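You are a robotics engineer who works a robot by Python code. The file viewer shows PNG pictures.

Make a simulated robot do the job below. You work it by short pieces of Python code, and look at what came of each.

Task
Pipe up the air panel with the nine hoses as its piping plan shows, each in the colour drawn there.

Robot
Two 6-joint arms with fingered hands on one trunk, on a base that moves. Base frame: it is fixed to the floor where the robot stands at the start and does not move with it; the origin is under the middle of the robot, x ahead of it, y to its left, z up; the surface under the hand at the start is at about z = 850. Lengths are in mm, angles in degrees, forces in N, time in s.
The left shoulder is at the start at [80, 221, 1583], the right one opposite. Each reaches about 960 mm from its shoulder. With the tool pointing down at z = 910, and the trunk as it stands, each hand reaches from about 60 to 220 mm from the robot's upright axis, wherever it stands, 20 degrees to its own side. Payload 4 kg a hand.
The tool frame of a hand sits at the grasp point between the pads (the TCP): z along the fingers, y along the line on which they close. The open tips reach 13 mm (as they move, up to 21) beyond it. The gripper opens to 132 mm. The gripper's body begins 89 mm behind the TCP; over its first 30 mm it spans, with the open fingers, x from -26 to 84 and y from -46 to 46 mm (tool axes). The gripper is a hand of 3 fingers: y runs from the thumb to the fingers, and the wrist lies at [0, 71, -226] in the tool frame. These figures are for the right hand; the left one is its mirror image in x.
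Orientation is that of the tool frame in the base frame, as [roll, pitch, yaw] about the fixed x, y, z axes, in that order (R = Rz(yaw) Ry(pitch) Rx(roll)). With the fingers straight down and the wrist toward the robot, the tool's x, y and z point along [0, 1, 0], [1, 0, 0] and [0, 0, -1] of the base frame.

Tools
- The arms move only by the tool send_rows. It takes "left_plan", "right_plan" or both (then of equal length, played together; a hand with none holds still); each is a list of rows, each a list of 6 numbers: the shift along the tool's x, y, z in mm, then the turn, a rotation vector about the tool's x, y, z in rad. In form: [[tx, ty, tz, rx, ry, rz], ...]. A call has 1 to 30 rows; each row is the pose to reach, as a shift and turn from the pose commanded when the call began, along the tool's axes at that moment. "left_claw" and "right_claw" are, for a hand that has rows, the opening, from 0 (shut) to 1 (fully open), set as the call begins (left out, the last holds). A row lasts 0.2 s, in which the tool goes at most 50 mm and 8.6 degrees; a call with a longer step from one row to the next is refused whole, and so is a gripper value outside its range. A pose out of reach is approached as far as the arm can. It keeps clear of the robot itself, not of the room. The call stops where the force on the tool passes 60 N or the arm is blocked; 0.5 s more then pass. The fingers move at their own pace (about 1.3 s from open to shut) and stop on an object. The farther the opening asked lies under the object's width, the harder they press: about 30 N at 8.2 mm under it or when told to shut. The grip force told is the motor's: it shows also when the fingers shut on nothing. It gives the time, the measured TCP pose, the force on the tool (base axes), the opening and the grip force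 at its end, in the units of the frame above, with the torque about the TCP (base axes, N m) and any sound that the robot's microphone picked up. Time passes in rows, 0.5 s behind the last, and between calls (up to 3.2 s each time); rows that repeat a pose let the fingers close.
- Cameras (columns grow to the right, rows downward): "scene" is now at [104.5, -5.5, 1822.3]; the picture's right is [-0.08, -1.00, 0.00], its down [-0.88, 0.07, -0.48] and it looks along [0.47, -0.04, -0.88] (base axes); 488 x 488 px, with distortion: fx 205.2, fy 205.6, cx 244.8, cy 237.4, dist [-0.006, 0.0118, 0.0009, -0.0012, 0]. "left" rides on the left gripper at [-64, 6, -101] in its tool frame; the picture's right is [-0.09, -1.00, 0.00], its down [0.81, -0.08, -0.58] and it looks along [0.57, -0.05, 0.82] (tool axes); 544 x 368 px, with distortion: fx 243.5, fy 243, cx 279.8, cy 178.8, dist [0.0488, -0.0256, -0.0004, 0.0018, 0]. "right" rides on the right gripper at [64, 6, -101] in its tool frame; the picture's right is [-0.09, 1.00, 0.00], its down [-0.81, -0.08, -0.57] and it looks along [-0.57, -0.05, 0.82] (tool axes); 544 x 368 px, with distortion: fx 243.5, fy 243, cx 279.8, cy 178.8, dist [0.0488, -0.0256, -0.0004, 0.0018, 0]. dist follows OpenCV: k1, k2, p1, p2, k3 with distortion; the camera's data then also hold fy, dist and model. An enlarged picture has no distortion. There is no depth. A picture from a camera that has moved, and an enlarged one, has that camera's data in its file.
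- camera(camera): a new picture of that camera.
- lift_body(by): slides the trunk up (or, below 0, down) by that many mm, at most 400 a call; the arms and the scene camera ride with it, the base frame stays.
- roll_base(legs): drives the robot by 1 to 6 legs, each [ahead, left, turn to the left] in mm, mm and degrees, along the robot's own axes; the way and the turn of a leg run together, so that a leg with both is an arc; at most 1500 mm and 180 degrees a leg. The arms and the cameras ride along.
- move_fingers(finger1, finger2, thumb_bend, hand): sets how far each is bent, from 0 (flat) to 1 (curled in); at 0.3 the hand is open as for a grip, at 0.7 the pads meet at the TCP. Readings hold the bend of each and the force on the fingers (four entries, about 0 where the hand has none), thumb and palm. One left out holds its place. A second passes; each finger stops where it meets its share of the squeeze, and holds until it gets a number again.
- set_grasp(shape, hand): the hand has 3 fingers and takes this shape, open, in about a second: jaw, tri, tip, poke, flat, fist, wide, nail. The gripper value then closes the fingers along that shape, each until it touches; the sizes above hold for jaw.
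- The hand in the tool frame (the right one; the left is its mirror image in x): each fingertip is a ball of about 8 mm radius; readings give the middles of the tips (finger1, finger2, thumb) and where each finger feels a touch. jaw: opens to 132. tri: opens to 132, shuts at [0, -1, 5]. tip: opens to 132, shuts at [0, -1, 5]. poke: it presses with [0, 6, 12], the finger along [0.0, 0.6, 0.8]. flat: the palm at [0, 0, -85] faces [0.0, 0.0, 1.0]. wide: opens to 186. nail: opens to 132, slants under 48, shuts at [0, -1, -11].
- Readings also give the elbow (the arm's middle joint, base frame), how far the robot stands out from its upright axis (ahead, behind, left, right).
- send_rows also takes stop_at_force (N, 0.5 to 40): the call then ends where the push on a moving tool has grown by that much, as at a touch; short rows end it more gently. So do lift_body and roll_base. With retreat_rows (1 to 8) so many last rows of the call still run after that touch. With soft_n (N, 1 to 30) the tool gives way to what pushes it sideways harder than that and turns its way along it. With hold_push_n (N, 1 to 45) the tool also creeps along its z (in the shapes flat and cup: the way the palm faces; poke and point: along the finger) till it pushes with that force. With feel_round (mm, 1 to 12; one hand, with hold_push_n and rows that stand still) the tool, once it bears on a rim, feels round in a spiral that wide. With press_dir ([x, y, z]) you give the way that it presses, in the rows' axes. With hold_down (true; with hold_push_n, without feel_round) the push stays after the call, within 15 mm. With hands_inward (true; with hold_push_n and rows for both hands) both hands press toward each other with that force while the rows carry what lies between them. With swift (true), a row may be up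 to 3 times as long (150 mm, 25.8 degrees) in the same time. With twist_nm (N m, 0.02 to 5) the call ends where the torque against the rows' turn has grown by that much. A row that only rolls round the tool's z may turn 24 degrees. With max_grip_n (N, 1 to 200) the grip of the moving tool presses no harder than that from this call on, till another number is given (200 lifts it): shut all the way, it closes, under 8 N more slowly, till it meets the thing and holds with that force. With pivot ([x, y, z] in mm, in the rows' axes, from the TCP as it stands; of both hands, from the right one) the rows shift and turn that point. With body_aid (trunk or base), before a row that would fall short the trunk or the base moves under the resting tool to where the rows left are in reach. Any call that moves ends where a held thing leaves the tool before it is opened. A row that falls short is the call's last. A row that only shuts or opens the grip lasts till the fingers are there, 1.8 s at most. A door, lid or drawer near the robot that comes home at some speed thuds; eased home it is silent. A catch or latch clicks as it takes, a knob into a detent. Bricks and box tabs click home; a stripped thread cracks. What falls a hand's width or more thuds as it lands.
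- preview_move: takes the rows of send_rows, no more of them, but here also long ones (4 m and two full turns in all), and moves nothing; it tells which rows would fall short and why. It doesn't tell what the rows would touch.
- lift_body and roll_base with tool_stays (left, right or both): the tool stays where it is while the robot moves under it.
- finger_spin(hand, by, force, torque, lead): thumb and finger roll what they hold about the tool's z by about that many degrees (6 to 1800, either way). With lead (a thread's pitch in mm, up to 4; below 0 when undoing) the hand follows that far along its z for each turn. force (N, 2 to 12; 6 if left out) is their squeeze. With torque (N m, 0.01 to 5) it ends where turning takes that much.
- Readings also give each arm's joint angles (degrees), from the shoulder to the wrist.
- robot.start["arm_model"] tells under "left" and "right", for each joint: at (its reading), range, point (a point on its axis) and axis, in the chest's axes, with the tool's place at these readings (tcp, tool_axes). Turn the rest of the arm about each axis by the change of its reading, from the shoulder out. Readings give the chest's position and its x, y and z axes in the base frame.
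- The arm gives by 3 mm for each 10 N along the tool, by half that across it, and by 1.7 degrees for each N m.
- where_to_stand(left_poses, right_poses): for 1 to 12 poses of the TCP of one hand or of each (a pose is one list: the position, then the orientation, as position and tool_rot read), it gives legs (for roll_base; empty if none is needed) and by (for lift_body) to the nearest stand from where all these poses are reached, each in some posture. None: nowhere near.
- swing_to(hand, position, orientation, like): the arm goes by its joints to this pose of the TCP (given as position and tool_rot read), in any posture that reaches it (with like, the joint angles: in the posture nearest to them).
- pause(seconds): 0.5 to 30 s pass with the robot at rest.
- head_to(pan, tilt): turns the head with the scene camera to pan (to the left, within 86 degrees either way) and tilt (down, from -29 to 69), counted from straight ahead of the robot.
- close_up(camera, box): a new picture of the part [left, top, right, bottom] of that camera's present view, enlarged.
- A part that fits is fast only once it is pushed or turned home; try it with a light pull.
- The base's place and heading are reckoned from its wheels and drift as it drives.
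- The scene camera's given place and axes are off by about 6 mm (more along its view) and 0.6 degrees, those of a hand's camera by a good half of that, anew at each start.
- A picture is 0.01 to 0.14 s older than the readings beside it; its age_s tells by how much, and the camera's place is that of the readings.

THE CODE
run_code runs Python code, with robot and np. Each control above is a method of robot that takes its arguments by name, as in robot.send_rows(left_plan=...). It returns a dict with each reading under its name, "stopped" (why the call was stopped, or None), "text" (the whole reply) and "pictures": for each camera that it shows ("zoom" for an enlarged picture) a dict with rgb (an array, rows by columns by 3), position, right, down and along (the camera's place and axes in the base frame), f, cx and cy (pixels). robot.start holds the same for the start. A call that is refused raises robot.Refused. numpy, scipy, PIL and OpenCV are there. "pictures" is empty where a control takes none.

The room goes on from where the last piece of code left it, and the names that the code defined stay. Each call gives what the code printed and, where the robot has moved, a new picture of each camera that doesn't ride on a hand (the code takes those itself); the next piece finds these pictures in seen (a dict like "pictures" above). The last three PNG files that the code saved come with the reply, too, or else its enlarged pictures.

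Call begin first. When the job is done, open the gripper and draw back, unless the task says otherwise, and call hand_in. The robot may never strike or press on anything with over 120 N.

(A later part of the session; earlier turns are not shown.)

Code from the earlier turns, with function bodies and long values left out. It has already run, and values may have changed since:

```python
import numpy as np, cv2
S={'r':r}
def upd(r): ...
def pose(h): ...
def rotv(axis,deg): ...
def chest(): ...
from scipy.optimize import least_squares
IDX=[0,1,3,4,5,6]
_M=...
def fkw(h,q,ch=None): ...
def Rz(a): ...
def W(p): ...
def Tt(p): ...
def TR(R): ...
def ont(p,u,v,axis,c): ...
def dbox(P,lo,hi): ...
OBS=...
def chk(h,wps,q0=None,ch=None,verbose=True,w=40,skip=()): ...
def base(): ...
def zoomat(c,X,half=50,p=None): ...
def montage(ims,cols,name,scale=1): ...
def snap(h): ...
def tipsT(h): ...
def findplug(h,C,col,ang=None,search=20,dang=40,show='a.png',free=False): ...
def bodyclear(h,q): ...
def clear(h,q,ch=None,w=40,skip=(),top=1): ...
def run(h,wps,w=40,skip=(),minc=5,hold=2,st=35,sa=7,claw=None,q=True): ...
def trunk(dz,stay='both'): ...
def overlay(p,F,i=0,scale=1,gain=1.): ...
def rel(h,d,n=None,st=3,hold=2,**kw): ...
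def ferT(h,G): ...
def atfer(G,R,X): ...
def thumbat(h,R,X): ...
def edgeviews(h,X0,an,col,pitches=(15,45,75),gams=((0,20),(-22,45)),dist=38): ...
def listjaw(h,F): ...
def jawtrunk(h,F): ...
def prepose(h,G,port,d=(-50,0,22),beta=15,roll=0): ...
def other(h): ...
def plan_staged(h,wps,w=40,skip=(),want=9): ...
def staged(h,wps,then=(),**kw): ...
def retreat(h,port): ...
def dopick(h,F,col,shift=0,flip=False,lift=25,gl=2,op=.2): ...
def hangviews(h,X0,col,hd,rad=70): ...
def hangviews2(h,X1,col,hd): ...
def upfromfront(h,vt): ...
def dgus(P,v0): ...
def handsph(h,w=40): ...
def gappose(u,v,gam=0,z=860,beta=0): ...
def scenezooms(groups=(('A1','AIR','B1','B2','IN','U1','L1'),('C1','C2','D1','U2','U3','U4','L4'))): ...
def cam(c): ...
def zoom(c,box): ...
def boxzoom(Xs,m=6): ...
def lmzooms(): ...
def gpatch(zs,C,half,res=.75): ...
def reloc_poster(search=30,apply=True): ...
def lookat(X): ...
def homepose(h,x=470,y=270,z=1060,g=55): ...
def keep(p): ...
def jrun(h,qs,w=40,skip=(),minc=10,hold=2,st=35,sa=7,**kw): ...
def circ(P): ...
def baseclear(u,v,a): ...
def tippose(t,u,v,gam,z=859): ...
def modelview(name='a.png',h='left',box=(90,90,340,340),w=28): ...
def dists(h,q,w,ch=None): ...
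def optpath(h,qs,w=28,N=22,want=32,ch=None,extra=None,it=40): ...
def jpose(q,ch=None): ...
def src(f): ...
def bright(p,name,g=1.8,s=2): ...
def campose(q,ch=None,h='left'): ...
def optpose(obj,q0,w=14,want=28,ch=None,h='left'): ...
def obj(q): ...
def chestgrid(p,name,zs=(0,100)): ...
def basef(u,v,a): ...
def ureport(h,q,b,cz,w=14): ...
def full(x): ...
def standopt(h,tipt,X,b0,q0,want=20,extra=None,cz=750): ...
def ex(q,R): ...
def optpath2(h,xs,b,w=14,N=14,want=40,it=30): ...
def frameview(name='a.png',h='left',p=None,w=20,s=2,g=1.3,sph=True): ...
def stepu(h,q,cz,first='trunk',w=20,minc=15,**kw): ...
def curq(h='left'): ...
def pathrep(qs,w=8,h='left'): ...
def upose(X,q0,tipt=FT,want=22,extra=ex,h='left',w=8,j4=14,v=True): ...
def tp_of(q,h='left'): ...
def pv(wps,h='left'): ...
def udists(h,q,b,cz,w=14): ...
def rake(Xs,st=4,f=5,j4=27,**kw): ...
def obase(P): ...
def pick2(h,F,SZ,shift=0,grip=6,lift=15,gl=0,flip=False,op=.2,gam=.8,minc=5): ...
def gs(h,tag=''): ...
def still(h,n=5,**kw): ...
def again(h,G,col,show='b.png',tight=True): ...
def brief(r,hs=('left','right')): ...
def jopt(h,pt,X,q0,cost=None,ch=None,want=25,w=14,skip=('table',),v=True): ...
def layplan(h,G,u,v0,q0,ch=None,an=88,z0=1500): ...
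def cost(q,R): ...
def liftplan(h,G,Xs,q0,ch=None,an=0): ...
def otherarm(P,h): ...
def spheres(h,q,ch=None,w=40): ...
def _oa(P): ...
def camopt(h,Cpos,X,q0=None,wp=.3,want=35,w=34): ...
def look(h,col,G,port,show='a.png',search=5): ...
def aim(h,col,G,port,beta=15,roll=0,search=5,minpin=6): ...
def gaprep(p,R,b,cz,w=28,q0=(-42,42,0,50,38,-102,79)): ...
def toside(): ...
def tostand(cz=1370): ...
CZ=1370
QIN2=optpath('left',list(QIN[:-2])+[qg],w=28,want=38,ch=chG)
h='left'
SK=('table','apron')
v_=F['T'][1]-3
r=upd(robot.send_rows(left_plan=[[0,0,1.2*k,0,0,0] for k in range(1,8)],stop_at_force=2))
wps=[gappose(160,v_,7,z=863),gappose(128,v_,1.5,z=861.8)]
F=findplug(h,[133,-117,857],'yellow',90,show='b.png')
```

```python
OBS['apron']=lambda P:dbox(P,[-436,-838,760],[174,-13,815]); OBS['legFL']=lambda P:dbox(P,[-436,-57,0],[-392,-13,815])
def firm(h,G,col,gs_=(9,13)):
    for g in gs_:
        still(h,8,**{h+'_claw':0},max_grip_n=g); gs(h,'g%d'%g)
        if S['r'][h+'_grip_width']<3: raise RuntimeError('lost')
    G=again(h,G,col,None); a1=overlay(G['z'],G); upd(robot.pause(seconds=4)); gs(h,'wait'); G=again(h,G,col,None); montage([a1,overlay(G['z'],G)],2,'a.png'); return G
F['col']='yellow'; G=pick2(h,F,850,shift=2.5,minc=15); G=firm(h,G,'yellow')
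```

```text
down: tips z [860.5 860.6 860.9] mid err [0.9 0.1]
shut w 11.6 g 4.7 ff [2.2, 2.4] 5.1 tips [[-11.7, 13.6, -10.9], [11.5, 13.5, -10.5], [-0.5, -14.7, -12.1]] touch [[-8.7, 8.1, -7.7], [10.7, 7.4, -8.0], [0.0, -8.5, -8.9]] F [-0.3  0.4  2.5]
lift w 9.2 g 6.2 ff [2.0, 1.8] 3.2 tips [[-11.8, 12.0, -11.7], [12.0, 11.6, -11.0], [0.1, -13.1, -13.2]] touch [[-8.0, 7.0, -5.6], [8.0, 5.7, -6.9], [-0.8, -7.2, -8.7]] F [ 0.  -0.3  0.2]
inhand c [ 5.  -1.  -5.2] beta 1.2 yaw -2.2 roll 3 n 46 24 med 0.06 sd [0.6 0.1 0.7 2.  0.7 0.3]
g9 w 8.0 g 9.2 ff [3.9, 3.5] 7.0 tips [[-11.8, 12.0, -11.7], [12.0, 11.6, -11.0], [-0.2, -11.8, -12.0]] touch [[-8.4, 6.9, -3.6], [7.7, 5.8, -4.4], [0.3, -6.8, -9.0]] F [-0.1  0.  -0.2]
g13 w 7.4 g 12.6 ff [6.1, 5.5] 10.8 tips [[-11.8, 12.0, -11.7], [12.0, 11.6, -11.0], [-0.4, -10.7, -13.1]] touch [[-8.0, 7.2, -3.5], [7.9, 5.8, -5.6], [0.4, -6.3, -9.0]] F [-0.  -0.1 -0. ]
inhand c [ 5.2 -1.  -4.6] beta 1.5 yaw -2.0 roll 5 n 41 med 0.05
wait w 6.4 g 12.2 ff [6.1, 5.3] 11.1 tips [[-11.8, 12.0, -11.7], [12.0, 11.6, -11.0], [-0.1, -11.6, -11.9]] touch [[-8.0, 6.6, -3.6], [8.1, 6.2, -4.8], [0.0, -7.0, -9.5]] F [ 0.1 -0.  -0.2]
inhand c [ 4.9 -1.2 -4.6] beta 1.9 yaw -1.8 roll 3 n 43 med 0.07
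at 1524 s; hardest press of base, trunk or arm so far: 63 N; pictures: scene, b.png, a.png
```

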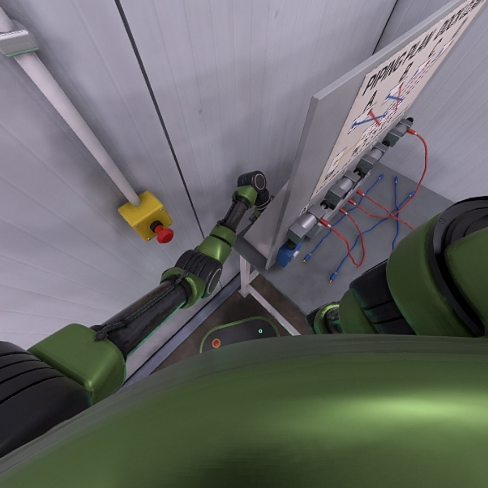

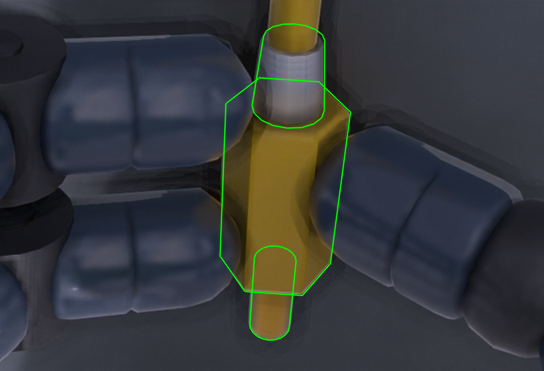

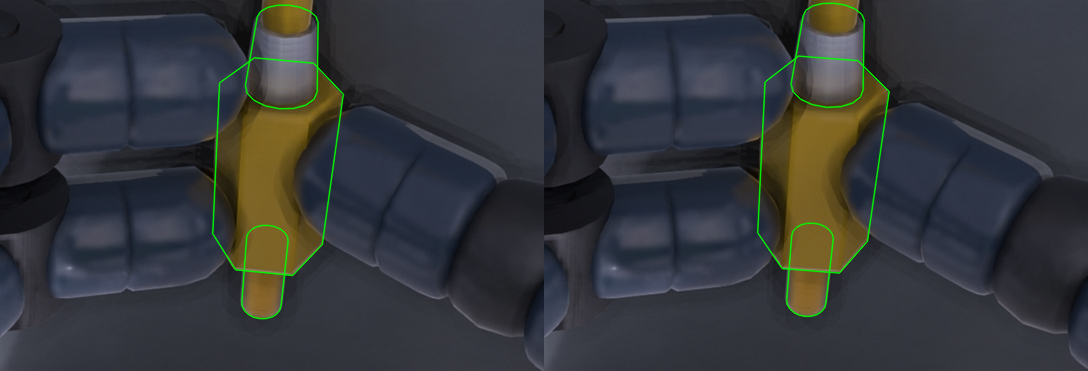

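```python
tp,tR=pose(h); still(h,3,left_claw=0,max_grip_n=6)
r=upd(robot.send_rows(left_plan=[[0,0,1.5*k,0,0,0] for k in range(1,13)],stop_at_force=1.5)); print(r['stopped'],tipsT(h)[:,2])
rel(h,[0,0,1.0],hold=1); still(h,5,left_claw=.2); run(h,[gappose(135,-122,1,z=892)],w=28,skip=SK,minc=15,st=6)
F=findplug(h,[136,-118,857],'yellow',95,show='c.png'); F['col']='yellow'
G=pick2(h,F,850,shift=-.5,minc=15); G=firm(h,G,'yellow')
```

```text
stopped in row 9 (left hand): the force on the tool changed by as much as was asked; the commanded pose now lies on the row's line, as far along as the tool got [863.  862.2 863.1]
plug yellow coarse 0.81 [ 136.2 -116.7  858.9] rpy [-0.8  1.9 98.3] n 93 29 med 0.11
down: tips z [860.4 861.4 860.6] mid err [0.4 1.7]
shut w 11.3 g 5.0 ff [2.1, 2.3] 5.3 tips [[-12.1, 13.3, -10.7], [11.7, 13.4, -10.8], [0.2, -13.6, -11.1]] touch [[-11.1, 6.8, -7.8], [11.8, 7.2, -8.5], [-0.1, -7.6, -8.2]] F [-0.7  0.5  3.1]
lift w 9.0 g 5.8 ff [1.9, 2.1] 3.5 tips [[-11.7, 12.1, -11.1], [11.4, 12.1, -10.9], [-0.7, -11.6, -13.1]] touch [[-11.6, 7.3, -4.6], [9.8, 5.7, -4.5], [-0.3, -6.2, -8.9]] F [-0.2  0.2 -0. ]
inhand c [-0.3 -1.1 -5. ] beta 0.1 yaw 0.5 roll 4 n 46 26 med 0.05 sd [0.6 0.3 0.9 2.9 0.9 0.3]
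g9 w 7.6 g 9.1 ff [3.7, 3.9] 7.0 tips [[-12.2, 11.6, -9.8], [12.4, 11.8, -10.1], [-0.7, -11.6, -13.1]] touch [[-9.8, 6.1, -3.8], [9.6, 5.0, -5.0], [-0.1, -6.7, -8.6]] F [-0.  -0.  -0.1]
g13 w 7.6 g 13.4 ff [5.9, 6.4] 11.8 tips [[-12.3, 11.5, -10.8], [11.5, 11.1, -10.5], [-0.7, -11.6, -13.1]] touch [[-10.0, 5.7, -4.5], [10.8, 6.0, -4.2], [-0.2, -6.3, -8.8]] F [0. 0. 0.]
inhand c [-0.3 -1.3 -5.1] beta 0.1 yaw 0.7 roll 5 n 47 med 0.05
wait w 6.6 g 13.4 ff [6.1, 5.6] 11.4 tips [[-12.3, 11.5, -10.8], [11.5, 11.1, -10.5], [0.2, -12.5, -11.8]] touch [[-10.0, 6.2, -4.2], [10.6, 6.1, -3.9], [-0.3, -6.7, -9.0]] F [ 0.1 -0.2 -0.3]
inhand c [-0.4 -1.5 -4.8] beta 0.4 yaw 0.8 roll 60 n 49 med 0.06
at 1549 s; hardest press of base, trunk or arm so far: 63 N; pictures: scene, c.png, b.png, a.png
```

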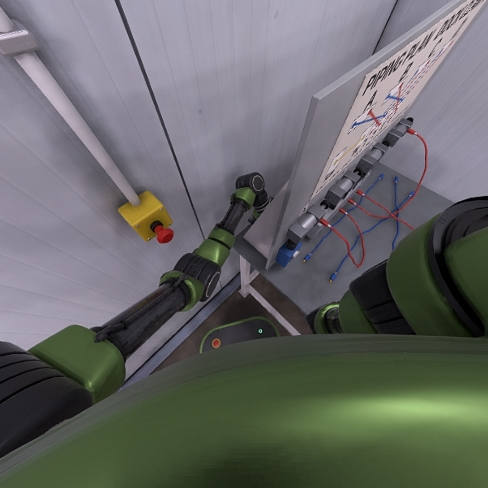

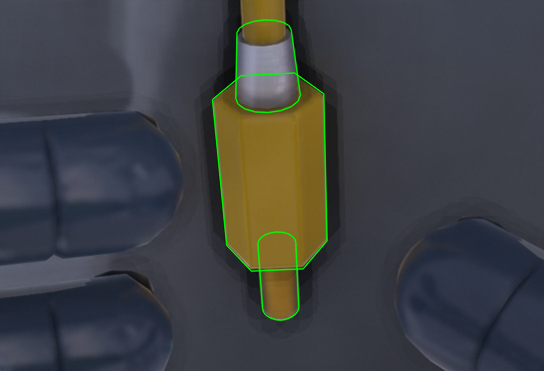

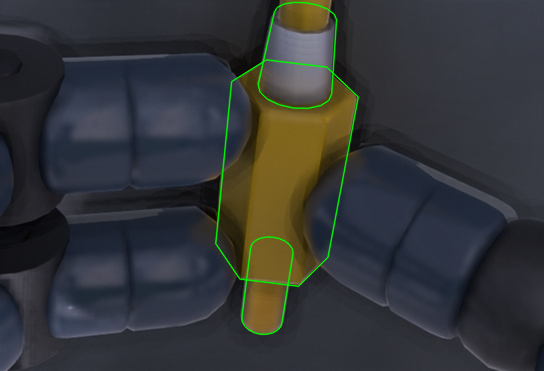

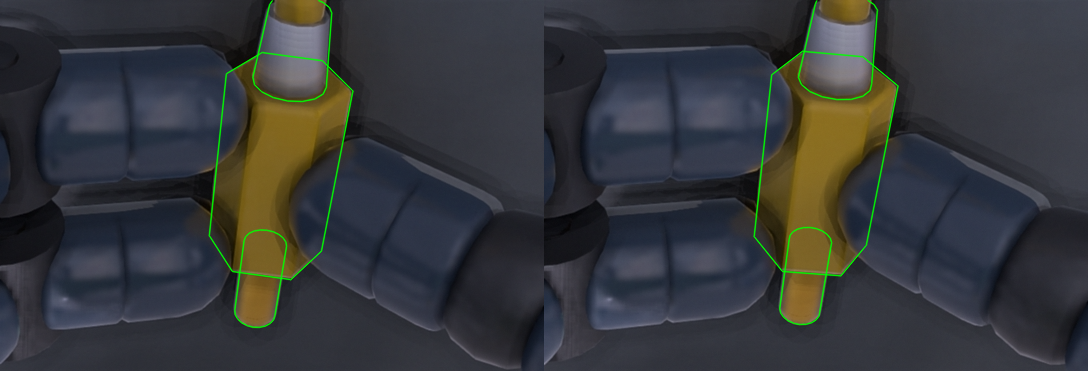

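```python
def chz(cz): c,Cc=chest(); return (np.r_[c[:2],cz],Cc)
def gclear(q,cz,w=10,h='left'): return clear(h,q,chz(cz),w,skip=('table','arm','base','barL','legFL','apron'))
def optpath3(xs,extra,w=10,N=14,want=35,it=30,h='left',freeend=None):
    xs=np.array([np.r_[np.array(q,float)[IDX],cz/10] for q,cz in xs]); L=np.r_[0,np.cumsum(np.linalg.norm(np.diff(xs,axis=0),axis=1))]; t=np.linspace(0,L[-1],N); Q0=np.stack([np.interp(t,L,xs[:,j]) for j in range(7)],1)
    rng=np.vstack([_M[h]['rng'][IDX],[120,164.2]]); wt=np.array([2,2,1.5,.8,1,.6,2])
    def one(x):
        q=full(x[:6]); ch=chz(x[6]*10); D=dists(h,q,w,ch); hin=np.maximum(want-D,0); p_,R_,_=fkw(h,q,ch)
        return np.r_[np.sqrt((hin**2).sum(1)+1e-6),np.maximum(6-np.minimum(x-rng[:,0],rng[:,1]-x),0)*8,max(0,18-abs(x[4]))*3,max(0,25-x[2])*3,max(0,12-bodyclear(h,q))*3,extra(Tt(p_),TR(R_))]
    m=len(one(Q0[0])); Dm=np.diff(np.eye(N),axis=0); Js=np.kron(Dm[:,1:-1],np.diag(wt))*.9
    def res(x):
        Q=np.vstack([Q0[0],x.reshape(-1,7),Q0[-1]]); return np.r_[np.concatenate([one(q) for q in Q[1:-1]]),(np.diff(Q,axis=0)*wt).ravel()*.9]
    def jac(x):
        X=x.reshape(-1,7); J=np.zeros(((N-2)*m,len(x)))
        for i,q in enumerate(X):
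            f=one(q)
            for j in range(7): d=q.copy(); d[j]+=.05; J[i*m:(i+1)*m,i*7+j]=(one(d)-f)/.05
        return np.vstack([J,Js])
    s=least_squares(res,Q0[1:-1].ravel(),jac,max_nfev=it); Q=np.vstack([Q0[0],s.x.reshape(-1,7),Q0[-1]]); out=[(full(x[:6]),min(x[6]*10,1582)) for x in Q]
    for (qa,za),(qb,zb) in zip(out,out[1:]):
        p_,R_=jpose(qb,chz(zb)); print(np.round(qb).astype(int),round(zb),p_.round(),'x',R_[:,0].round(1),gclear(qb,zb,w),'trunk1st',gclear(qa,zb,w),'arm1st',gclear(qb,za,w))
    return out
def cost(q,R): return np.r_[min(0,R[2,0]+.3)*40,q[4]*.05]
qT=jopt(h,np.zeros(3),np.array([140,-130,1550.]),np.array([-42,20,0,137,-8,-85,3.]),cost,chz(1582),want=45,w=10,skip=('table','arm'))
ex3=lambda p,R:np.r_[max(0,p[0]-135)*.6,min(0,R[2,0]+.45)*40]
PE=optpath3([(curq(),CZ),(QIN2[15],CZ),(QIN2[12],1420),(QIN2[12],1582),(qT,1582)],ex3,N=18)
```

```text
q [-46.  24.   0. 132.  -1. -88.   6.] pt [ 140. -130. 1550.] z [0.29, -0.91, 0.3] x [0.96, 0.28, -0.09] (45, 'panel', 'cam')
[ -39   36    0   66   38 -101   79] 1384 [ 135. -148.  909.] x [-0.1  1.  -0.2] (34, 'gusL', 'fore') trunk1st (18, 'gusL', 'cam') arm1st (30, 'gusL', 'fore')
[ -40   35    0   70   37 -102   74] 1396 [ 135. -161.  942.] x [ 0.   1.  -0.3] (35, 'gusL', 'fore') trunk1st (35, 'gusL', 'cam') arm1st (31, 'gusL', 'fore')
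[ -41   34    0   75   35 -102   70] 1407 [ 135. -171.  972.] x [ 0.1  0.9 -0.3] (35, 'gusL', 'fore') trunk1st (38, 'gusL', 'fore') arm1st (32, 'gusL', 'fore')
[ -42   34    0   79   32 -102   65] 1418 [ 135. -181. 1005.] x [ 0.2  0.9 -0.4] (35, 'gusL', 'fore') trunk1st (38, 'gusL', 'fore') arm1st (31, 'gusL', 'fore')
[ -43   33    0   83   29 -103   61] 1430 [ 135. -189. 1039.] x [ 0.3  0.9 -0.4] (34, 'gusL', 'fore') trunk1st (38, 'gusL', 'fore') arm1st (31, 'gusL', 'fore')
[ -44   33    0   86   26 -103   57] 1450 [ 129. -196. 1080.] x [ 0.4  0.8 -0.5] (34, 'gusL', 'fore') trunk1st (39, 'estop', 'fore') arm1st (29, 'gusL', 'fore')
[ -45   32    0   89   24 -103   53] 1473 [ 128. -199. 1119.] x [ 0.5  0.8 -0.5] (36, 'gusL', 'fore') trunk1st (40, 'gusL', 'fore') arm1st (30, 'gusL', 'fore')
[ -45   31    0   92   21 -103   49] 1495 [ 131. -200. 1158.] x [ 0.5  0.7 -0.5] (37, 'panel', 'cam') trunk1st (40, 'panel', 'cam') arm1st (37, 'gusL', 'fore')
[ -45   30    0   96   20 -103   45] 1518 [ 135. -201. 1200.] x [ 0.6  0.7 -0.5] (35, 'panel', 'cam') trunk1st (37, 'panel', 'cam') arm1st (35, 'panel', 'cam')
[ -45   29    0   99   19 -103   41] 1539 [ 137. -200. 1243.] x [ 0.6  0.6 -0.5] (34, 'panel', 'cam') trunk1st (35, 'panel', 'cam') arm1st (34, 'panel', 'cam')
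[ -44   29    0  103   20 -102   36] 1560 [ 138. -202. 1295.] x [ 0.7  0.5 -0.5] (33, 'panel', 'cam') trunk1st (34, 'panel', 'cam') arm1st (33, 'panel', 'cam')
[ -43   29    0  107   20 -100   30] 1573 [ 140. -202. 1353.] x [ 0.8  0.4 -0.5] (33, 'panel', 'cam') trunk1st (33, 'panel', 'cam') arm1st (33, 'panel', 'cam')
[-42  29   0 113  20 -97  25] 1578 [ 142. -198. 1411.] x [ 0.8  0.3 -0.5] (32, 'panel', 'cam') trunk1st (33, 'panel', 'cam') arm1st (32, 'panel', 'cam')
[-43  29   0 119  16 -94  21] 1582 [ 136. -187. 1478.] x [ 0.9  0.2 -0.4] (34, 'panel', 'cam') trunk1st (32, 'panel', 'cam') arm1st (31, 'panel', 'cam')
[-44  27   0 123  10 -92  16] 1582 [ 135. -171. 1504.] x [ 0.9  0.2 -0.3] (35, 'panel', 'cam') trunk1st (34, 'panel', 'cam') arm1st (35, 'panel', 'cam')
[-45  26   0 127   5 -90  11] 1582 [ 135. -151. 1528.] x [ 0.9  0.2 -0.2] (39, 'panel', 'cam') trunk1st (35, 'panel', 'cam') arm1st (39, 'panel', 'cam')
[-46  24   0 132  -1 -88   6] 1582 [ 138. -128. 1552.] x [ 1.   0.3 -0.1] (45, 'panel', 'cam') trunk1st (39, 'panel', 'cam') arm1st (45, 'panel', 'cam')
at 1549 s; hardest press of base, trunk or arm so far: 63 N; pictures: none, as the robot has not moved
```

```python
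def step3(q,cz,first='trunk',w=10,minc=22):
    qa=curq(h); za=chest()[0][2]; fs=np.linspace(0,1,4)
    st=[(qa,za+(cz-za)*f) for f in fs]+[(qa+(q-qa)*f,cz) for f in fs] if first=='trunk' else [(qa+(q-qa)*f,za) for f in fs]+[(q,za+(cz-za)*f) for f in fs]
    m=min(gclear(a,z_,w) for a,z_ in st[1:])
    if m[0]<minc: raise RuntimeError('unsafe %s'%(m,))
    def T_():
        dz=min(float(cz-chest()[0][2]),S['r']['trunk travel left (down, up)'][1]-4)
        if abs(dz)>3:
            r=upd(robot.lift_body(by=dz))
            if r['stopped']: brief(r); raise RuntimeError('trunk stopped')
    def A_(): jrun(h,[q],w=w,minc=minc-8,stop_at_force=5,hold=1,skip=('table',),st=20)
    (T_(),A_()) if first=='trunk' else (A_(),T_())
for i in range(1,7): step3(*PE[i],first='arm' if i==1 else 'trunk')
gs(h); G=again(h,G,'yellow','b.png'); bright(snap(h),'a.png',1.5,1.2)
```

```text
jrun left 3 (23, 'gusL', 'cam')
left T [ 139.1 -149.5  895.4] F [ 0.1  0.3 -0.5] w 6.5 g 13.3 q [ -40   36    0   66   38 -101   79]
jrun left 2 (35, 'gusL', 'fore')
left T [ 139.6 -162.   939.2] F [ 1.  -0.2 -1. ] w 6.8 g 12.7 q [ -40   35    0   71   36 -102   75]
jrun left 2 (36, 'gusL', 'fore')
left T [ 138.6 -173.4  972.8] F [-0.5 -0.4 -0.4] w 6.8 g 12.9 q [ -41   34    0   75   35 -102   70]
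jrun left 2 (37, 'gusL', 'fore')
left T [ 139.  -182.7 1004.2] F [-0.1  0.2  0.3] w 6.8 g 13.1 q [ -42   34    0   79   32 -103   66]
jrun left 2 (36, 'gusL', 'fore')
left T [ 137.6 -192.3 1035.7] F [-0.6 -0.8  0.2] w 6.8 g 12.7 q [ -43   33    0   82   29 -103   61]
jrun left 2 (33, 'gusL', 'fore')
left T [ 132.7 -198.4 1079. ] F [ 0.7 -1.1 -0.4] w 7.1 g 12.6 q [ -44   33    0   86   26 -103   57]
 w 7.1 g 12.6 ff [7.6, 4.8] 11.8 tips [[-12.3, 11.5, -10.8], [11.5, 11.1, -10.5], [0.4, -12.2, -13.0]] touch [[-9.1, 6.6, -3.5], [10.8, 5.9, -4.0], [0.8, -6.3, -9.1]] F [ 0.9 -0.9 -0.4]
inhand c [ 0.4 -1.4 -3.8] beta -0.0 yaw 1.4 roll 1 n 47 med 0.06
at 1566 s; hardest press of base, trunk or arm so far: 63 N; pictures: scene, b.png, a.png
```

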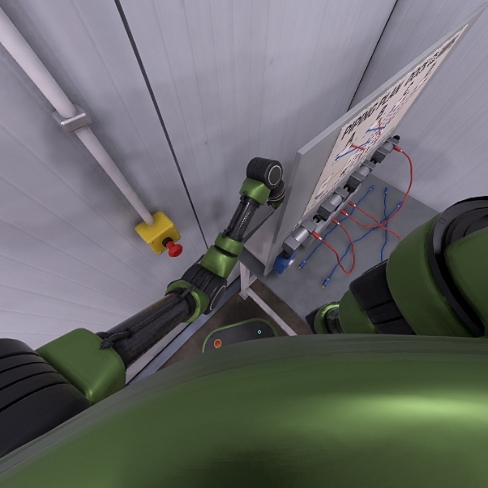

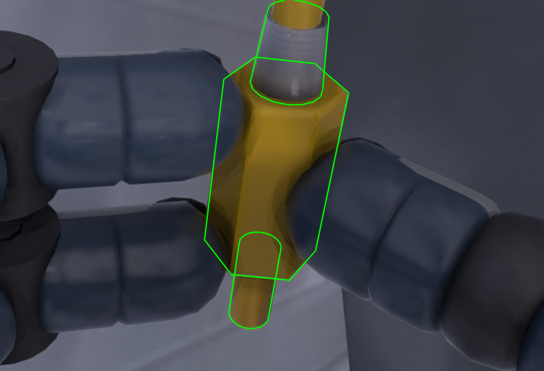

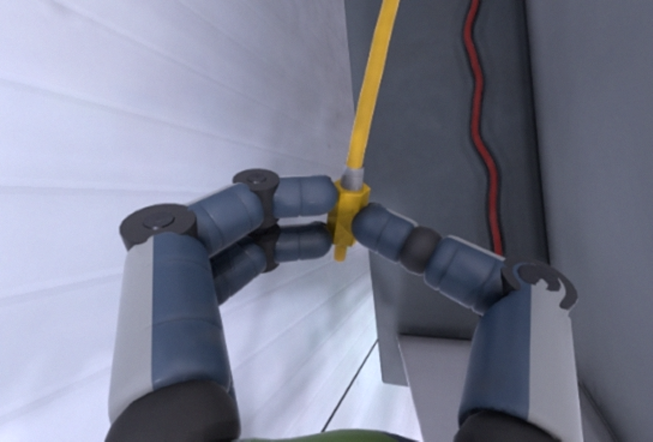

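```python
ims=[]
for i in range(7,13):
    step3(*PE[i])
    if i%2==0:
        gs(h); G=again(h,G,'yellow',None); ims.append(overlay(G['z'],G))
        if G['ct'][2]>-2.3: break
ims.append(np.asarray(snap(h)['rgb'])[:ims[0].shape[0],:ims[0].shape[1]]); montage([cv2.resize(i_,(544,368)) for i_ in ims],2,'a.png')
```

```text
jrun left 1 (37, 'gusL', 'fore')
left T [ 131.7 -200.8 1116.3] F [-0.4  0.2 -0.4] w 6.8 g 12.4 q [ -45   32    0   89   23 -103   53]
jrun left 1 (38, 'panel', 'cam')
left T [ 134.2 -200.2 1157.9] F [ 0.8 -0.1 -0.2] w 6.8 g 13.1 q [ -45   31    0   93   21 -103   49]
 w 6.8 g 13.1 ff [7.1, 5.0] 11.5 tips [[-12.3, 11.5, -10.8], [11.5, 11.1, -10.5], [0.3, -12.3, -11.7]] touch [[-8.3, 5.9, -4.0], [11.4, 6.6, -4.0], [-0.8, -7.1, -9.7]] F [ 0.8  0.1 -0.2]
inhand c [ 0.4 -1.5 -3.5] beta -0.2 yaw 1.3 roll 1 n 48 med 0.05
jrun left 2 (35, 'panel', 'cam')
left T [ 138.8 -203.5 1198.7] F [ 0.3  0.3 -0.4] w 6.8 g 12.8 q [ -45   30    0   96   19 -103   45]
jrun left 2 (35, 'panel', 'cam')
left T [ 141.  -202.6 1238.6] F [-0.5 -0.3 -0.5] w 6.8 g 12.5 q [ -45   29    0   99   19 -103   40]
 w 6.8 g 12.5 ff [7.1, 5.0] 11.8 tips [[-12.3, 11.5, -10.8], [11.5, 11.1, -10.5], [0.3, -12.3, -11.7]] touch [[-8.4, 6.1, -3.1], [10.2, 5.6, -3.5], [0.0, -7.4, -9.0]] F [-0.4 -0.4 -0.5]
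inhand c [ 0.4 -1.5 -3.6] beta -0.0 yaw 1.5 roll 59 n 47 med 0.05
jrun left 2 (33, 'panel', 'cam')
left T [ 141.9 -203.2 1294.8] F [0.  0.2 0.1] w 6.8 g 12.5 q [ -44   29    0  103   20 -102   36]
jrun left 3 (33, 'panel', 'cam')
left T [ 144.3 -204.9 1351.2] F [ 0.   0.4 -1.4] w 7.2 g 13.2 q [ -43   29    0  108   20 -100   30]
 w 7.2 g 13.2 ff [7.1, 6.0] 12.5 tips [[-12.3, 12.5, -10.5], [11.5, 11.1, -10.5], [-0.1, -11.4, -12.9]] touch [[-7.1, 6.0, -4.0], [10.5, 6.6, -4.3], [-0.1, -5.9, -8.6]] F [-0.1  0.4 -1.4]
inhand c [ 0.8 -1.5 -3.2] beta -0.8 yaw 1.9 roll 3 n 47 med 0.05
at 1584 s; hardest press of base, trunk or arm so far: 63 N; pictures: scene, a.png
```

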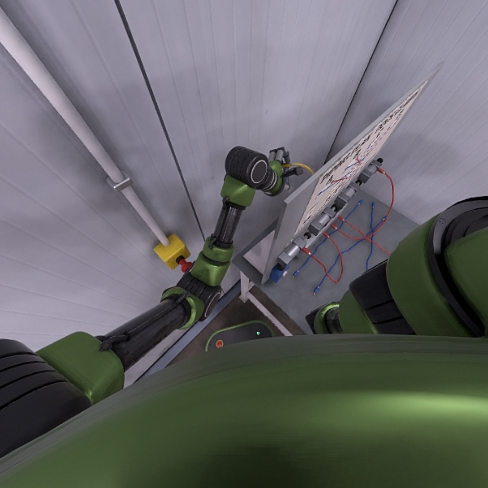

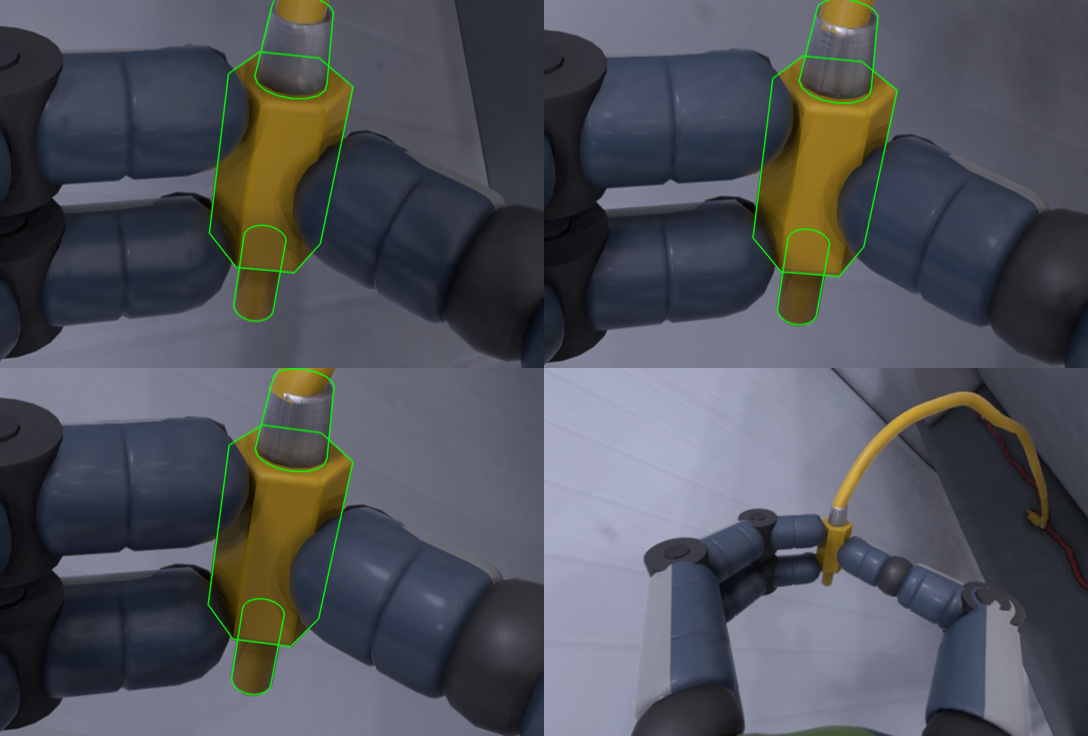

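```python
for i in range(13,18): step3(*PE[i])
gs(h); G=again(h,G,'yellow','b.png'); upd(robot.head_to(pan=-14,tilt=50)); upd(robot.pause(seconds=.6)); bright(snap(h),'c.png',1.5,1.2); z=zoomat('scene',W([100,-130,1200]),90); bright(z,'a.png',1.3,1.5)
```

```text
jrun left 3 (32, 'panel', 'cam')
left T [ 147.8 -202.8 1408.1] F [ 0.4  0.  -0.5] w 2.1 g 13.5 q [-42  29   0 113  19 -97  25]
jrun left 4 (28, 'panel', 'cam')
left T [ 140.9 -189.  1475.3] F [-0.9 -1.1  0.1] w 2.1 g 13.5 q [-43  28   0 119  16 -94  21]
jrun left 2 (33, 'panel', 'cam')
left T [ 142.5 -174.5 1500.4] F [ 0.   0.4 -0.7] w 1.8 g 13.0 q [-44  27   0 123  10 -92  16]
jrun left 2 (36, 'panel', 'cam')
left T [ 138.1 -153.8 1525.7] F [-0.2  0.1 -0.9] w 1.8 g 13.7 q [-45  26   0 127   5 -90  10]
jrun left 2 (41, 'panel', 'cam')
left T [ 142.  -130.  1549.9] F [0.1 1.1 0.2] w 1.8 g 12.7 q [-46  24   0 132  -1 -88   6]
 w 1.8 g 12.7 ff [0.3, 9.9] 10.4 tips [[-12.0, 3.7, -13.5], [11.9, 12.0, -10.1], [-0.4, -9.6, -11.9]] touch [[-7.1, -3.2, -6.8], [8.0, 7.2, -3.6], [0.3, -5.6, -7.0]] F [-0.1  1.1  0.2]
inhand c [ 1.2 -0.4 -2.6] beta -15.3 yaw -4.0 roll 16 n 41 med 0.03
at 1603 s; hardest press of base, trunk or arm so far: 63 N; pictures: scene, b.png, c.png, a.png
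```

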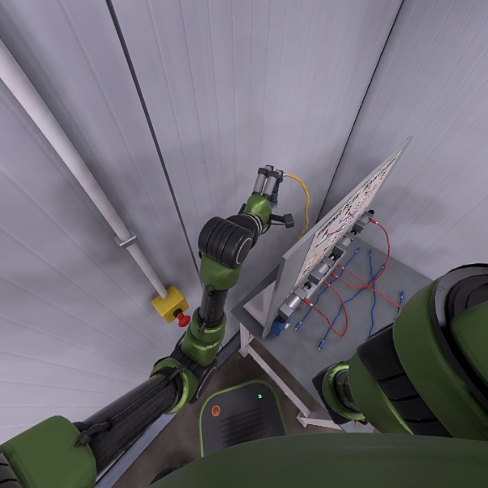

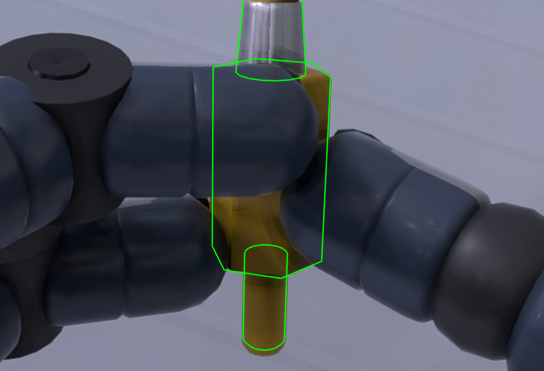

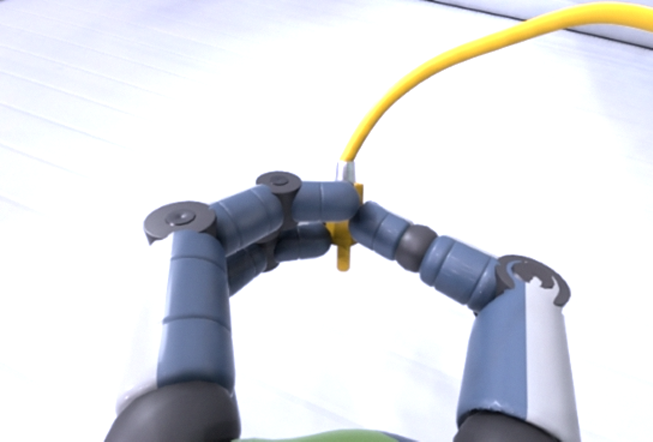

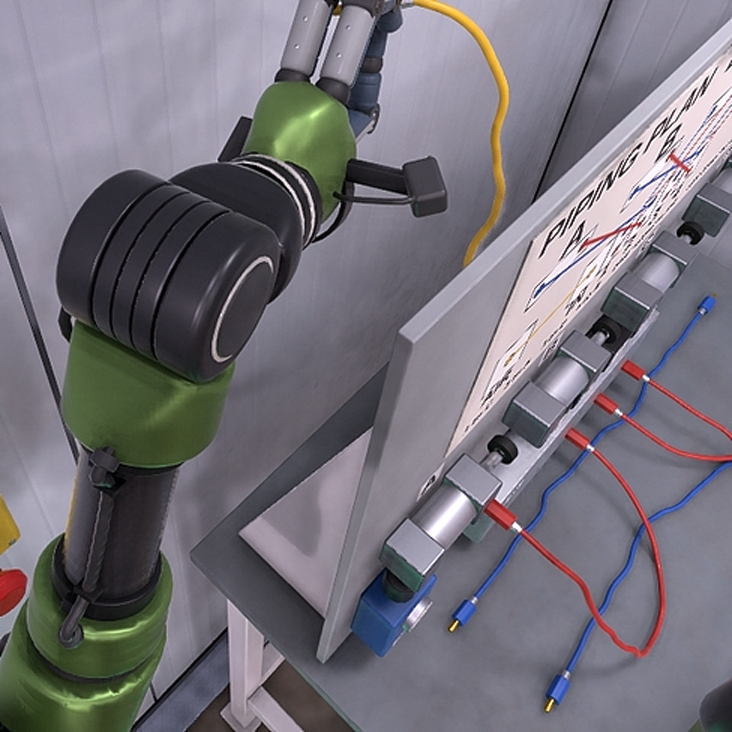

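```python
tp,tR=pose(h); T0=Tt(tp); print(TR(tR))
def yawR(R,a): return Rz(a)@R
wps=[(W([148,-130,1800]),tR),(W([140,-130,2070]),tR),(W([-30,-170,2070]),yawR(tR,-16)),(W([-200,-170,2060]),yawR(tR,-32)),(W([-210,-190,1750]),yawR(tR,-32)),(W([-210,-220,1480]),yawR(tR,-32))]
chk(h,wps,w=10); pv(wps)
p=cam('scene'); upd(robot.head_to(pan=-14,tilt=-15)) if 0 else None
```

```text
[[ 1.  -0.   0.3]
 [ 0.3  0.3 -0.9]
 [-0.1  0.9  0.3]]
left [ 148. -130. 1800.] q [ -44.4   64.5    0.   119.6    0.2 -116.3    5.9] margin -1 err 0.0 jump 4 (51, 'panel', 'fore')
left [ 140. -130. 2070.] q [ -45.5  106.5    0.    76.9   -0.9 -115.6    5.8] margin -5 err 0.0 jump 6 (52, 'panel', 'fore')
left [ -30. -170. 2070.] q [ -61.8  106.8    0.    72.9   -1.2 -111.9    5.9] margin -1 err 0.0 jump 2 (136, 'conduit', 'up')
left [-200. -170. 2060.] q [ -76.3  105.9    0.    69.5    0.2 -107.6    5.9] margin 3 err 0.0 jump 2 (117, 'arm', 'elbow')
left [-210. -190. 1750.] q [ -76.9   58.6    0.   111.2   -0.3 -101.9    6. ] margin 4 err 0.0 jump 5 (-24, 'arm', 'fore')
left [-210. -220. 1480.] q [-75.8  26.2   0.  109.2   0.7 -67.5   5.3] margin 15 err 0.0 jump 4 (-19, 'arm', 'wrist')
left hand would fall short: row 2, 3, 4, 5, 6 (row 2: joint 5 at its end (1 is at the shoulder); short by 271.0 mm and 1.0 degrees; another posture of the arm reaches the last pose; with body_aid the robot looks for a place from which the rows are in reach)
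at 1604 s; hardest press of base, trunk or arm so far: 63 N; pictures: scene
```

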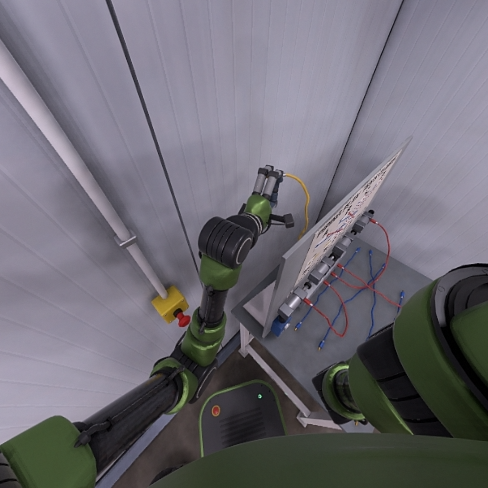

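```python
R2=tR@rotv([1,0,0],-14); print(TR(R2)[:,2])
wps=[(W([148,-160,1800]),R2),(W([140,-170,2075]),R2),(W([-20,-200,2075]),yawR(R2,-14))]
q,m,e,j,cl=chk(h,wps,w=10); pv(wps)
assert TR(R2)[2,2]>.45 and m>4 and cl[0]>35
r=run(h,wps[:2],w=10,st=12,sa=1.2,minc=30,hold=3); gs(h)
upd(robot.head_to(pan=-20,tilt=12)); z=cam('scene'); bright(z,'a.png',1.1,2)
```

```text
[ 0.3 -0.8  0.5]
left [ 148. -160. 1800.] q [-46.2  56.2   0.  118.   -3.  -92.5   5.8] margin 16 err 0.0 jump 3 (51, 'panel', 'fore')
left [ 140. -170. 2075.] q [-47.4  98.6   0.   79.7  -4.3 -96.6   5.6] margin 16 err 0.0 jump 5 (36, 'panel', 'fore')
left [ -20. -200. 2075.] q [-62.   99.    0.   77.1  -4.8 -94.4   5.9] margin 18 err 0.0 jump 2 (136, 'arm', 'elbow')
every row is in reach
 w 1.5 g 13.0 ff [1.5, 11.1] 10.4 tips [[-11.2, 4.2, -12.5], [11.9, 12.0, -10.1], [-0.1, -10.9, -11.3]] touch [[-7.0, -2.6, -6.5], [7.7, 6.9, -3.3], [1.5, -5.7, -7.6]] F [ 0.1 -0.1  0. ]
at 1617 s; hardest press of base, trunk or arm so far: 63 N; pictures: scene, a.png
```

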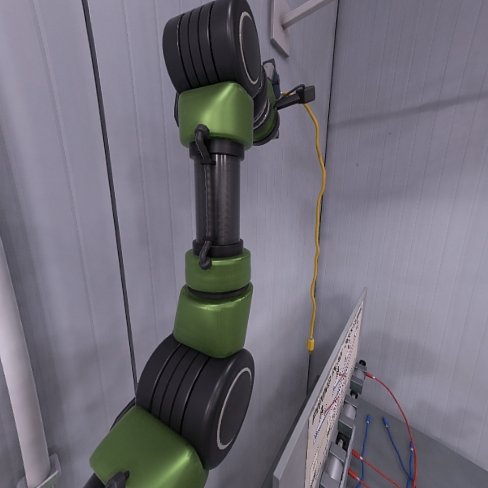

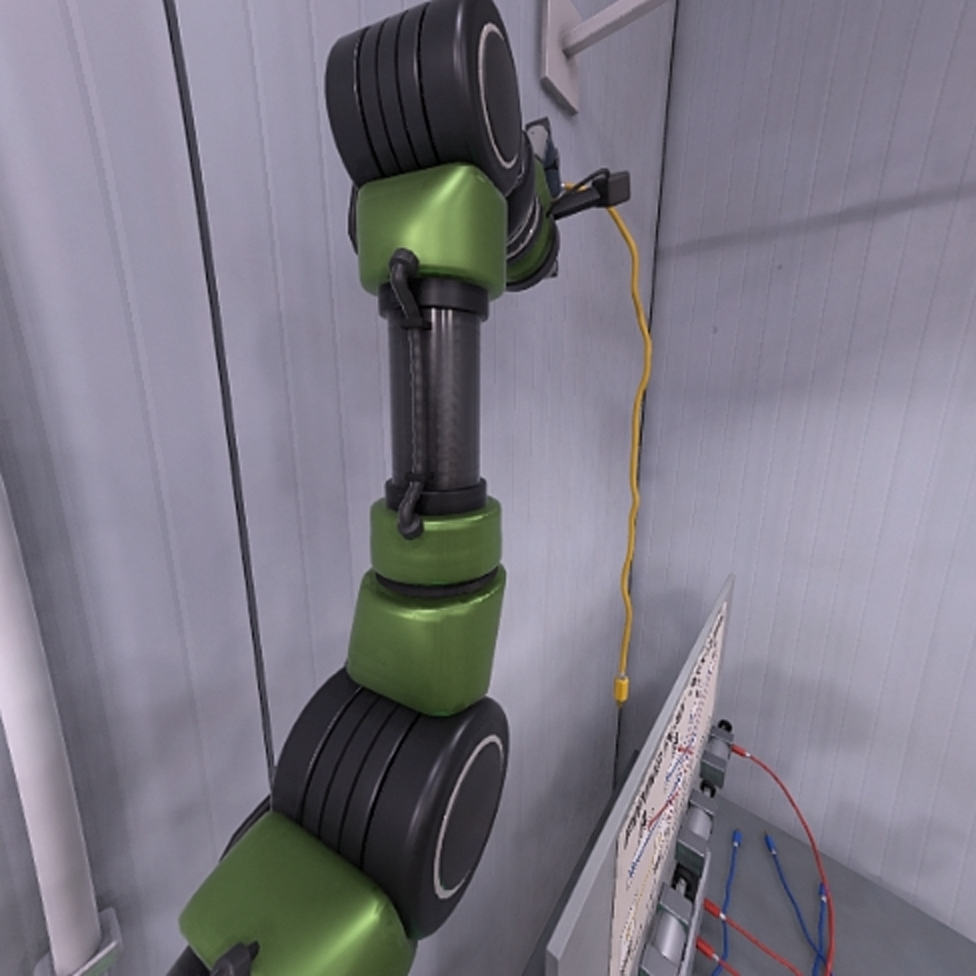

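```python
print('bracket',ont(z,570/2,42/2,0,285),ont(z,575/2,110/2,0,290)); vb=ont(z,570/2,42/2,0,285)[1]; print(ont(z,665/2,2/2,1,vb))
print('plug tip',[ont(z,620/2,712/2,1,vv).round() for vv in(-170,-200,-230)], ferT(h,G))
```

```text
bracket [ 285.  -475.5 2426.6] [ 290.  -510.7 2354.1]
[ 140.8 -475.5 2407.5]
plug tip [array([  24., -170., 1555.]), array([  34., -200., 1529.]), array([  43., -230., 1502.])] [ 118.7 -179.6 2080.8]
at 1617 s; hardest press of base, trunk or arm so far: 63 N; pictures: none, as the robot has not moved
```

```python
r=run(h,[(W([-40,-200,2085]),yawR(R2,-15))],w=10,st=10,sa=1.2,minc=30,hold=3); gs(h)
upd(robot.head_to(pan=-35,tilt=35))
r=upd(robot.roll_base(legs=[[float(x) for x in np.r_[(Rz(base()[2]).T@np.array([-330-base()[0],322-base()[1],0]))[:2],0]]],stop_at_force=8)); print(base(),r['stopped']); gs(h); brief(r)
```

```text
w 1.5 g 13.5 ff [1.4, 11.1] 10.3 tips [[-11.2, 4.2, -12.5], [11.9, 12.0, -10.1], [-0.1, -10.9, -11.3]] touch [[-7.1, -1.9, -6.2], [6.7, 6.8, -2.9], [1.0, -6.0, -7.3]] F [-0.1 -0.1 -0.6]
[-324.3  320.7  -31.4] None
 w 1.2 g 13.1 ff [2.3, 10.7] 11.2 tips [[-11.2, 4.2, -12.5], [11.9, 12.0, -10.1], [-0.1, -10.9, -11.3]] touch [[-7.6, -2.2, -5.5], [8.4, 6.8, -3.2], [1.0, -6.2, -6.6]] F [-0.2 -0.4  0. ]
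left T [-179.3 -185.1 2084.3] F [-0.3 -0.4  0. ] w 1.2 g 13.1 q [-65 101   0  75  -7 -94   6]
right T [-586.9 -464.9 1228.5] F [ 0.  -0.6 -0.3] w 33.8 g 0.1 q [ 80   0   0 113   0 -62   1]
at 1627 s; hardest press of base, trunk or arm so far: 63 N; pictures: scene
```

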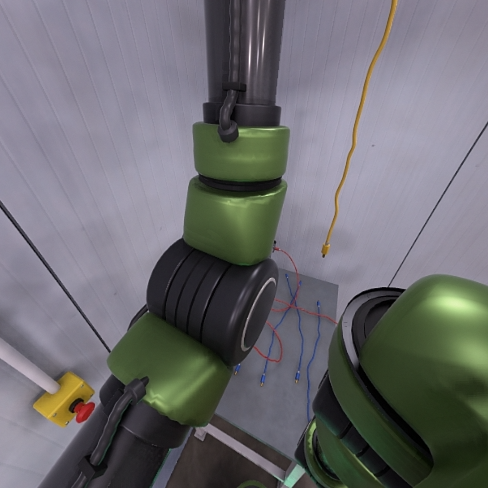

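```python
tp,tR=pose(h); print(TR(tR).round(2))
Rb=yawR(tR,6)
wps=[(W([-195,-300,1780]),Rb@rotv([1,0,0],6)),(W([-215,-350,1470]),Rb@rotv([1,0,0],22)),(W([-190,-260,1260]),Rb@rotv([1,0,0],45)),(W([-150,-140,1060]),Rb@rotv([1,0,0],70)),(W([-125,-50,900]),Rb@rotv([1,0,0],92))]
q,m,e,j,cl=chk(h,wps,w=10); print([TR(R_)[:,2].round(2) for p_,R_ in wps])
```

```text
[[ 1.   0.1  0.1]
 [ 0.   0.5 -0.8]
 [-0.1  0.8  0.5]]
left [-195. -300. 1780.] q [-67.1  64.7   0.   89.1 -14.2 -78.7  12.1] margin 21 err 0.0 jump 3 (45, 'arm', 'elbow')
left [-215. -350. 1470.] q [-67.8  44.    0.   80.6 -12.6 -65.9  18.3] margin 37 err 0.0 jump 2 (45, 'arm', 'fore')
left [-190. -260. 1260.] q [-64.9  26.7   0.   89.4  -3.8 -79.1  14.9] margin 36 err 0.0 jump 2 (64, 'arm', 'fore')
left [-150. -140. 1060.] q [-58.9  14.2   0.   86.6   3.8 -88.3   8.4] margin 27 err 0.0 jump 2 (67, 'cyl', 'cam')
left [-125.  -50.  900.] q [-54.2  15.3   0.   64.    5.9 -89.3   1.7] margin 25 err 0.0 jump 4 (35, 'cyl', 'wrist')
[array([ 0.1, -0.9,  0.4]), array([ 0.1, -1. ,  0.2]), array([ 0.1, -1. , -0.2]), array([ 0. , -0.8, -0.6]), array([-0. , -0.5, -0.9])]
at 1627 s; hardest press of base, trunk or arm so far: 63 N; pictures: none, as the robot has not moved
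```

```python
upd(robot.head_to(pan=-25,tilt=62))
r=run(h,wps[:2],w=10,st=14,sa=1.5,minc=25,hold=1); gs(h)
r=run(h,wps[2:],w=10,st=14,sa=2,minc=25,hold=2); gs(h); bright(snap(h),'b.png',1.2,1.5); z=zoomat('scene',W([-280,-250,850]),80); bright(z,'a.png',1.1,1.5)
```

```text
w 2.0 g 13.0 ff [0.1, 10.4] 11.2 tips [[-12.5, 3.5, -14.3], [11.9, 12.0, -10.1], [0.1, -10.2, -12.3]] touch [None, [7.0, 7.4, -3.2], [1.9, -6.1, -7.4]] F [-0.3  0.1 -0.3]
 w 1.9 g 13.5 ff [0.0, 10.1] 10.0 tips [[-12.5, 3.5, -14.3], [11.9, 12.0, -10.1], [0.1, -10.2, -12.3]] touch [None, [7.2, 6.7, -2.4], [2.0, -4.5, -7.7]] F [ 0.1  0.3 -0.6]
at 1651 s; hardest press of base, trunk or arm so far: 63 N; pictures: scene, b.png, a.png
```

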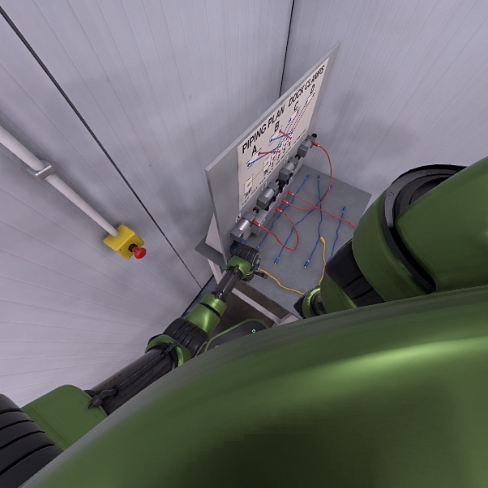

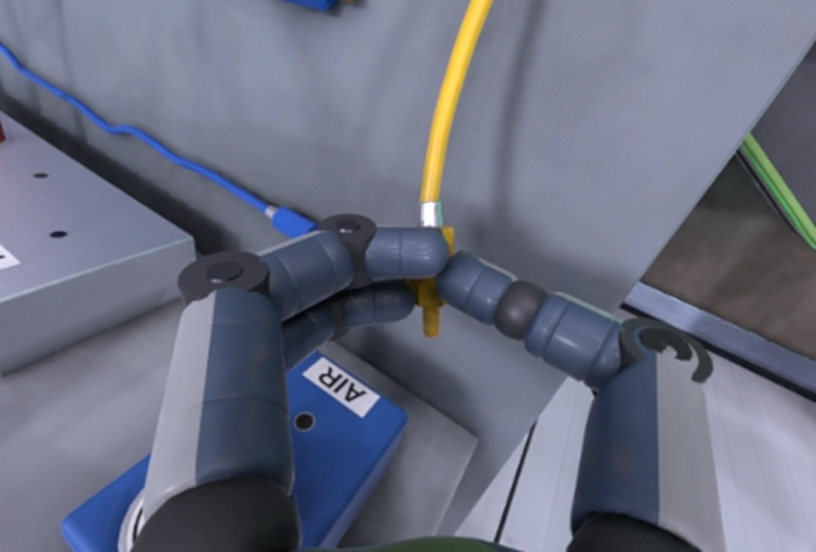

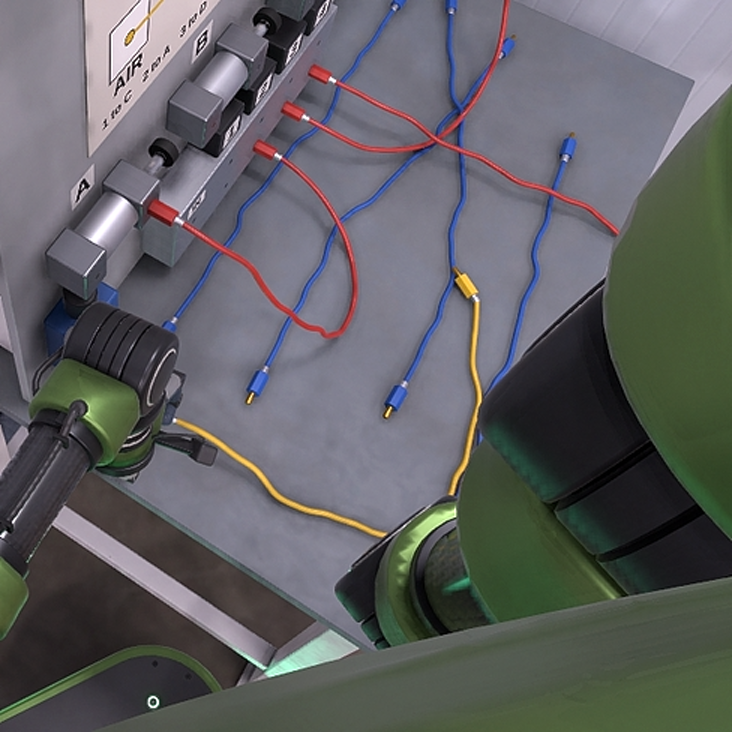

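```python
Rd=Rb@rotv([1,0,0],112); wps=[(W([-135,-50,880]),Rd),(W([-140,-50,858]),Rd)]; print(TR(Rd)[:,2]); chk(h,wps,w=10,skip=('table',))
r=run(h,wps,w=10,st=6,sa=3,minc=15,skip=('table',)); print(tipsT(h)); still(h,6,left_claw=.25,max_grip_n=6)
run(h,[(W([-150,-45,910]),Rb@rotv([1,0,0],100)),(W([-170,10,1020]),Rb@rotv([1,0,0],80))],w=34,st=15,skip=('table',)); upd(robot.pause(seconds=1)); z=zoomat('scene',W([-280,-250,850]),80); bright(z,'a.png',1.1,1.5)
```

```text
[-0.1 -0.2 -1. ]
left [-135.  -50.  880.] q [-54.8  41.8   0.   15.9   6.5 -87.7   0. ] margin 14 err 0.1 jump 24 (10, 'cyl', 'wrist')
left [-140.  -50.  858.] q [-55.4  38.3   0.   20.5   6.6 -88.6   0.6] margin 18 err 18.8 jump 5 (16, 'cyl', 'wrist')
UNSAFE left
left [-135.  -50.  880.] q [-54.8  41.8   0.   15.9   6.5 -87.7   0. ] margin 14 err 0.1 jump 24 (10, 'cyl', 'wrist')
left [-140.  -50.  858.] q [-55.4  38.3   0.   20.5   6.6 -88.6   0.6] margin 18 err 18.8 jump 5 (16, 'cyl', 'wrist')
Traceback (most recent call last):
  File "code225", line 2, in <module>
    r=run(h,wps,w=10,st=6,sa=3,minc=15,skip=('table',)); print(tipsT(h)); still(h,6,left_claw=.25,max_grip_n=6)
  File "code60", line 6, in run
    if not safe(h,wps,w,skip,minc): raise RuntimeError('unsafe path')
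                                    ^^^^^^^^^^^^^^^^^^^^^^^^^^^^^^^^^
RuntimeError: unsafe path
at 1651 s; hardest press of base, trunk or arm so far: 63 N; pictures: none, as the robot has not moved
```

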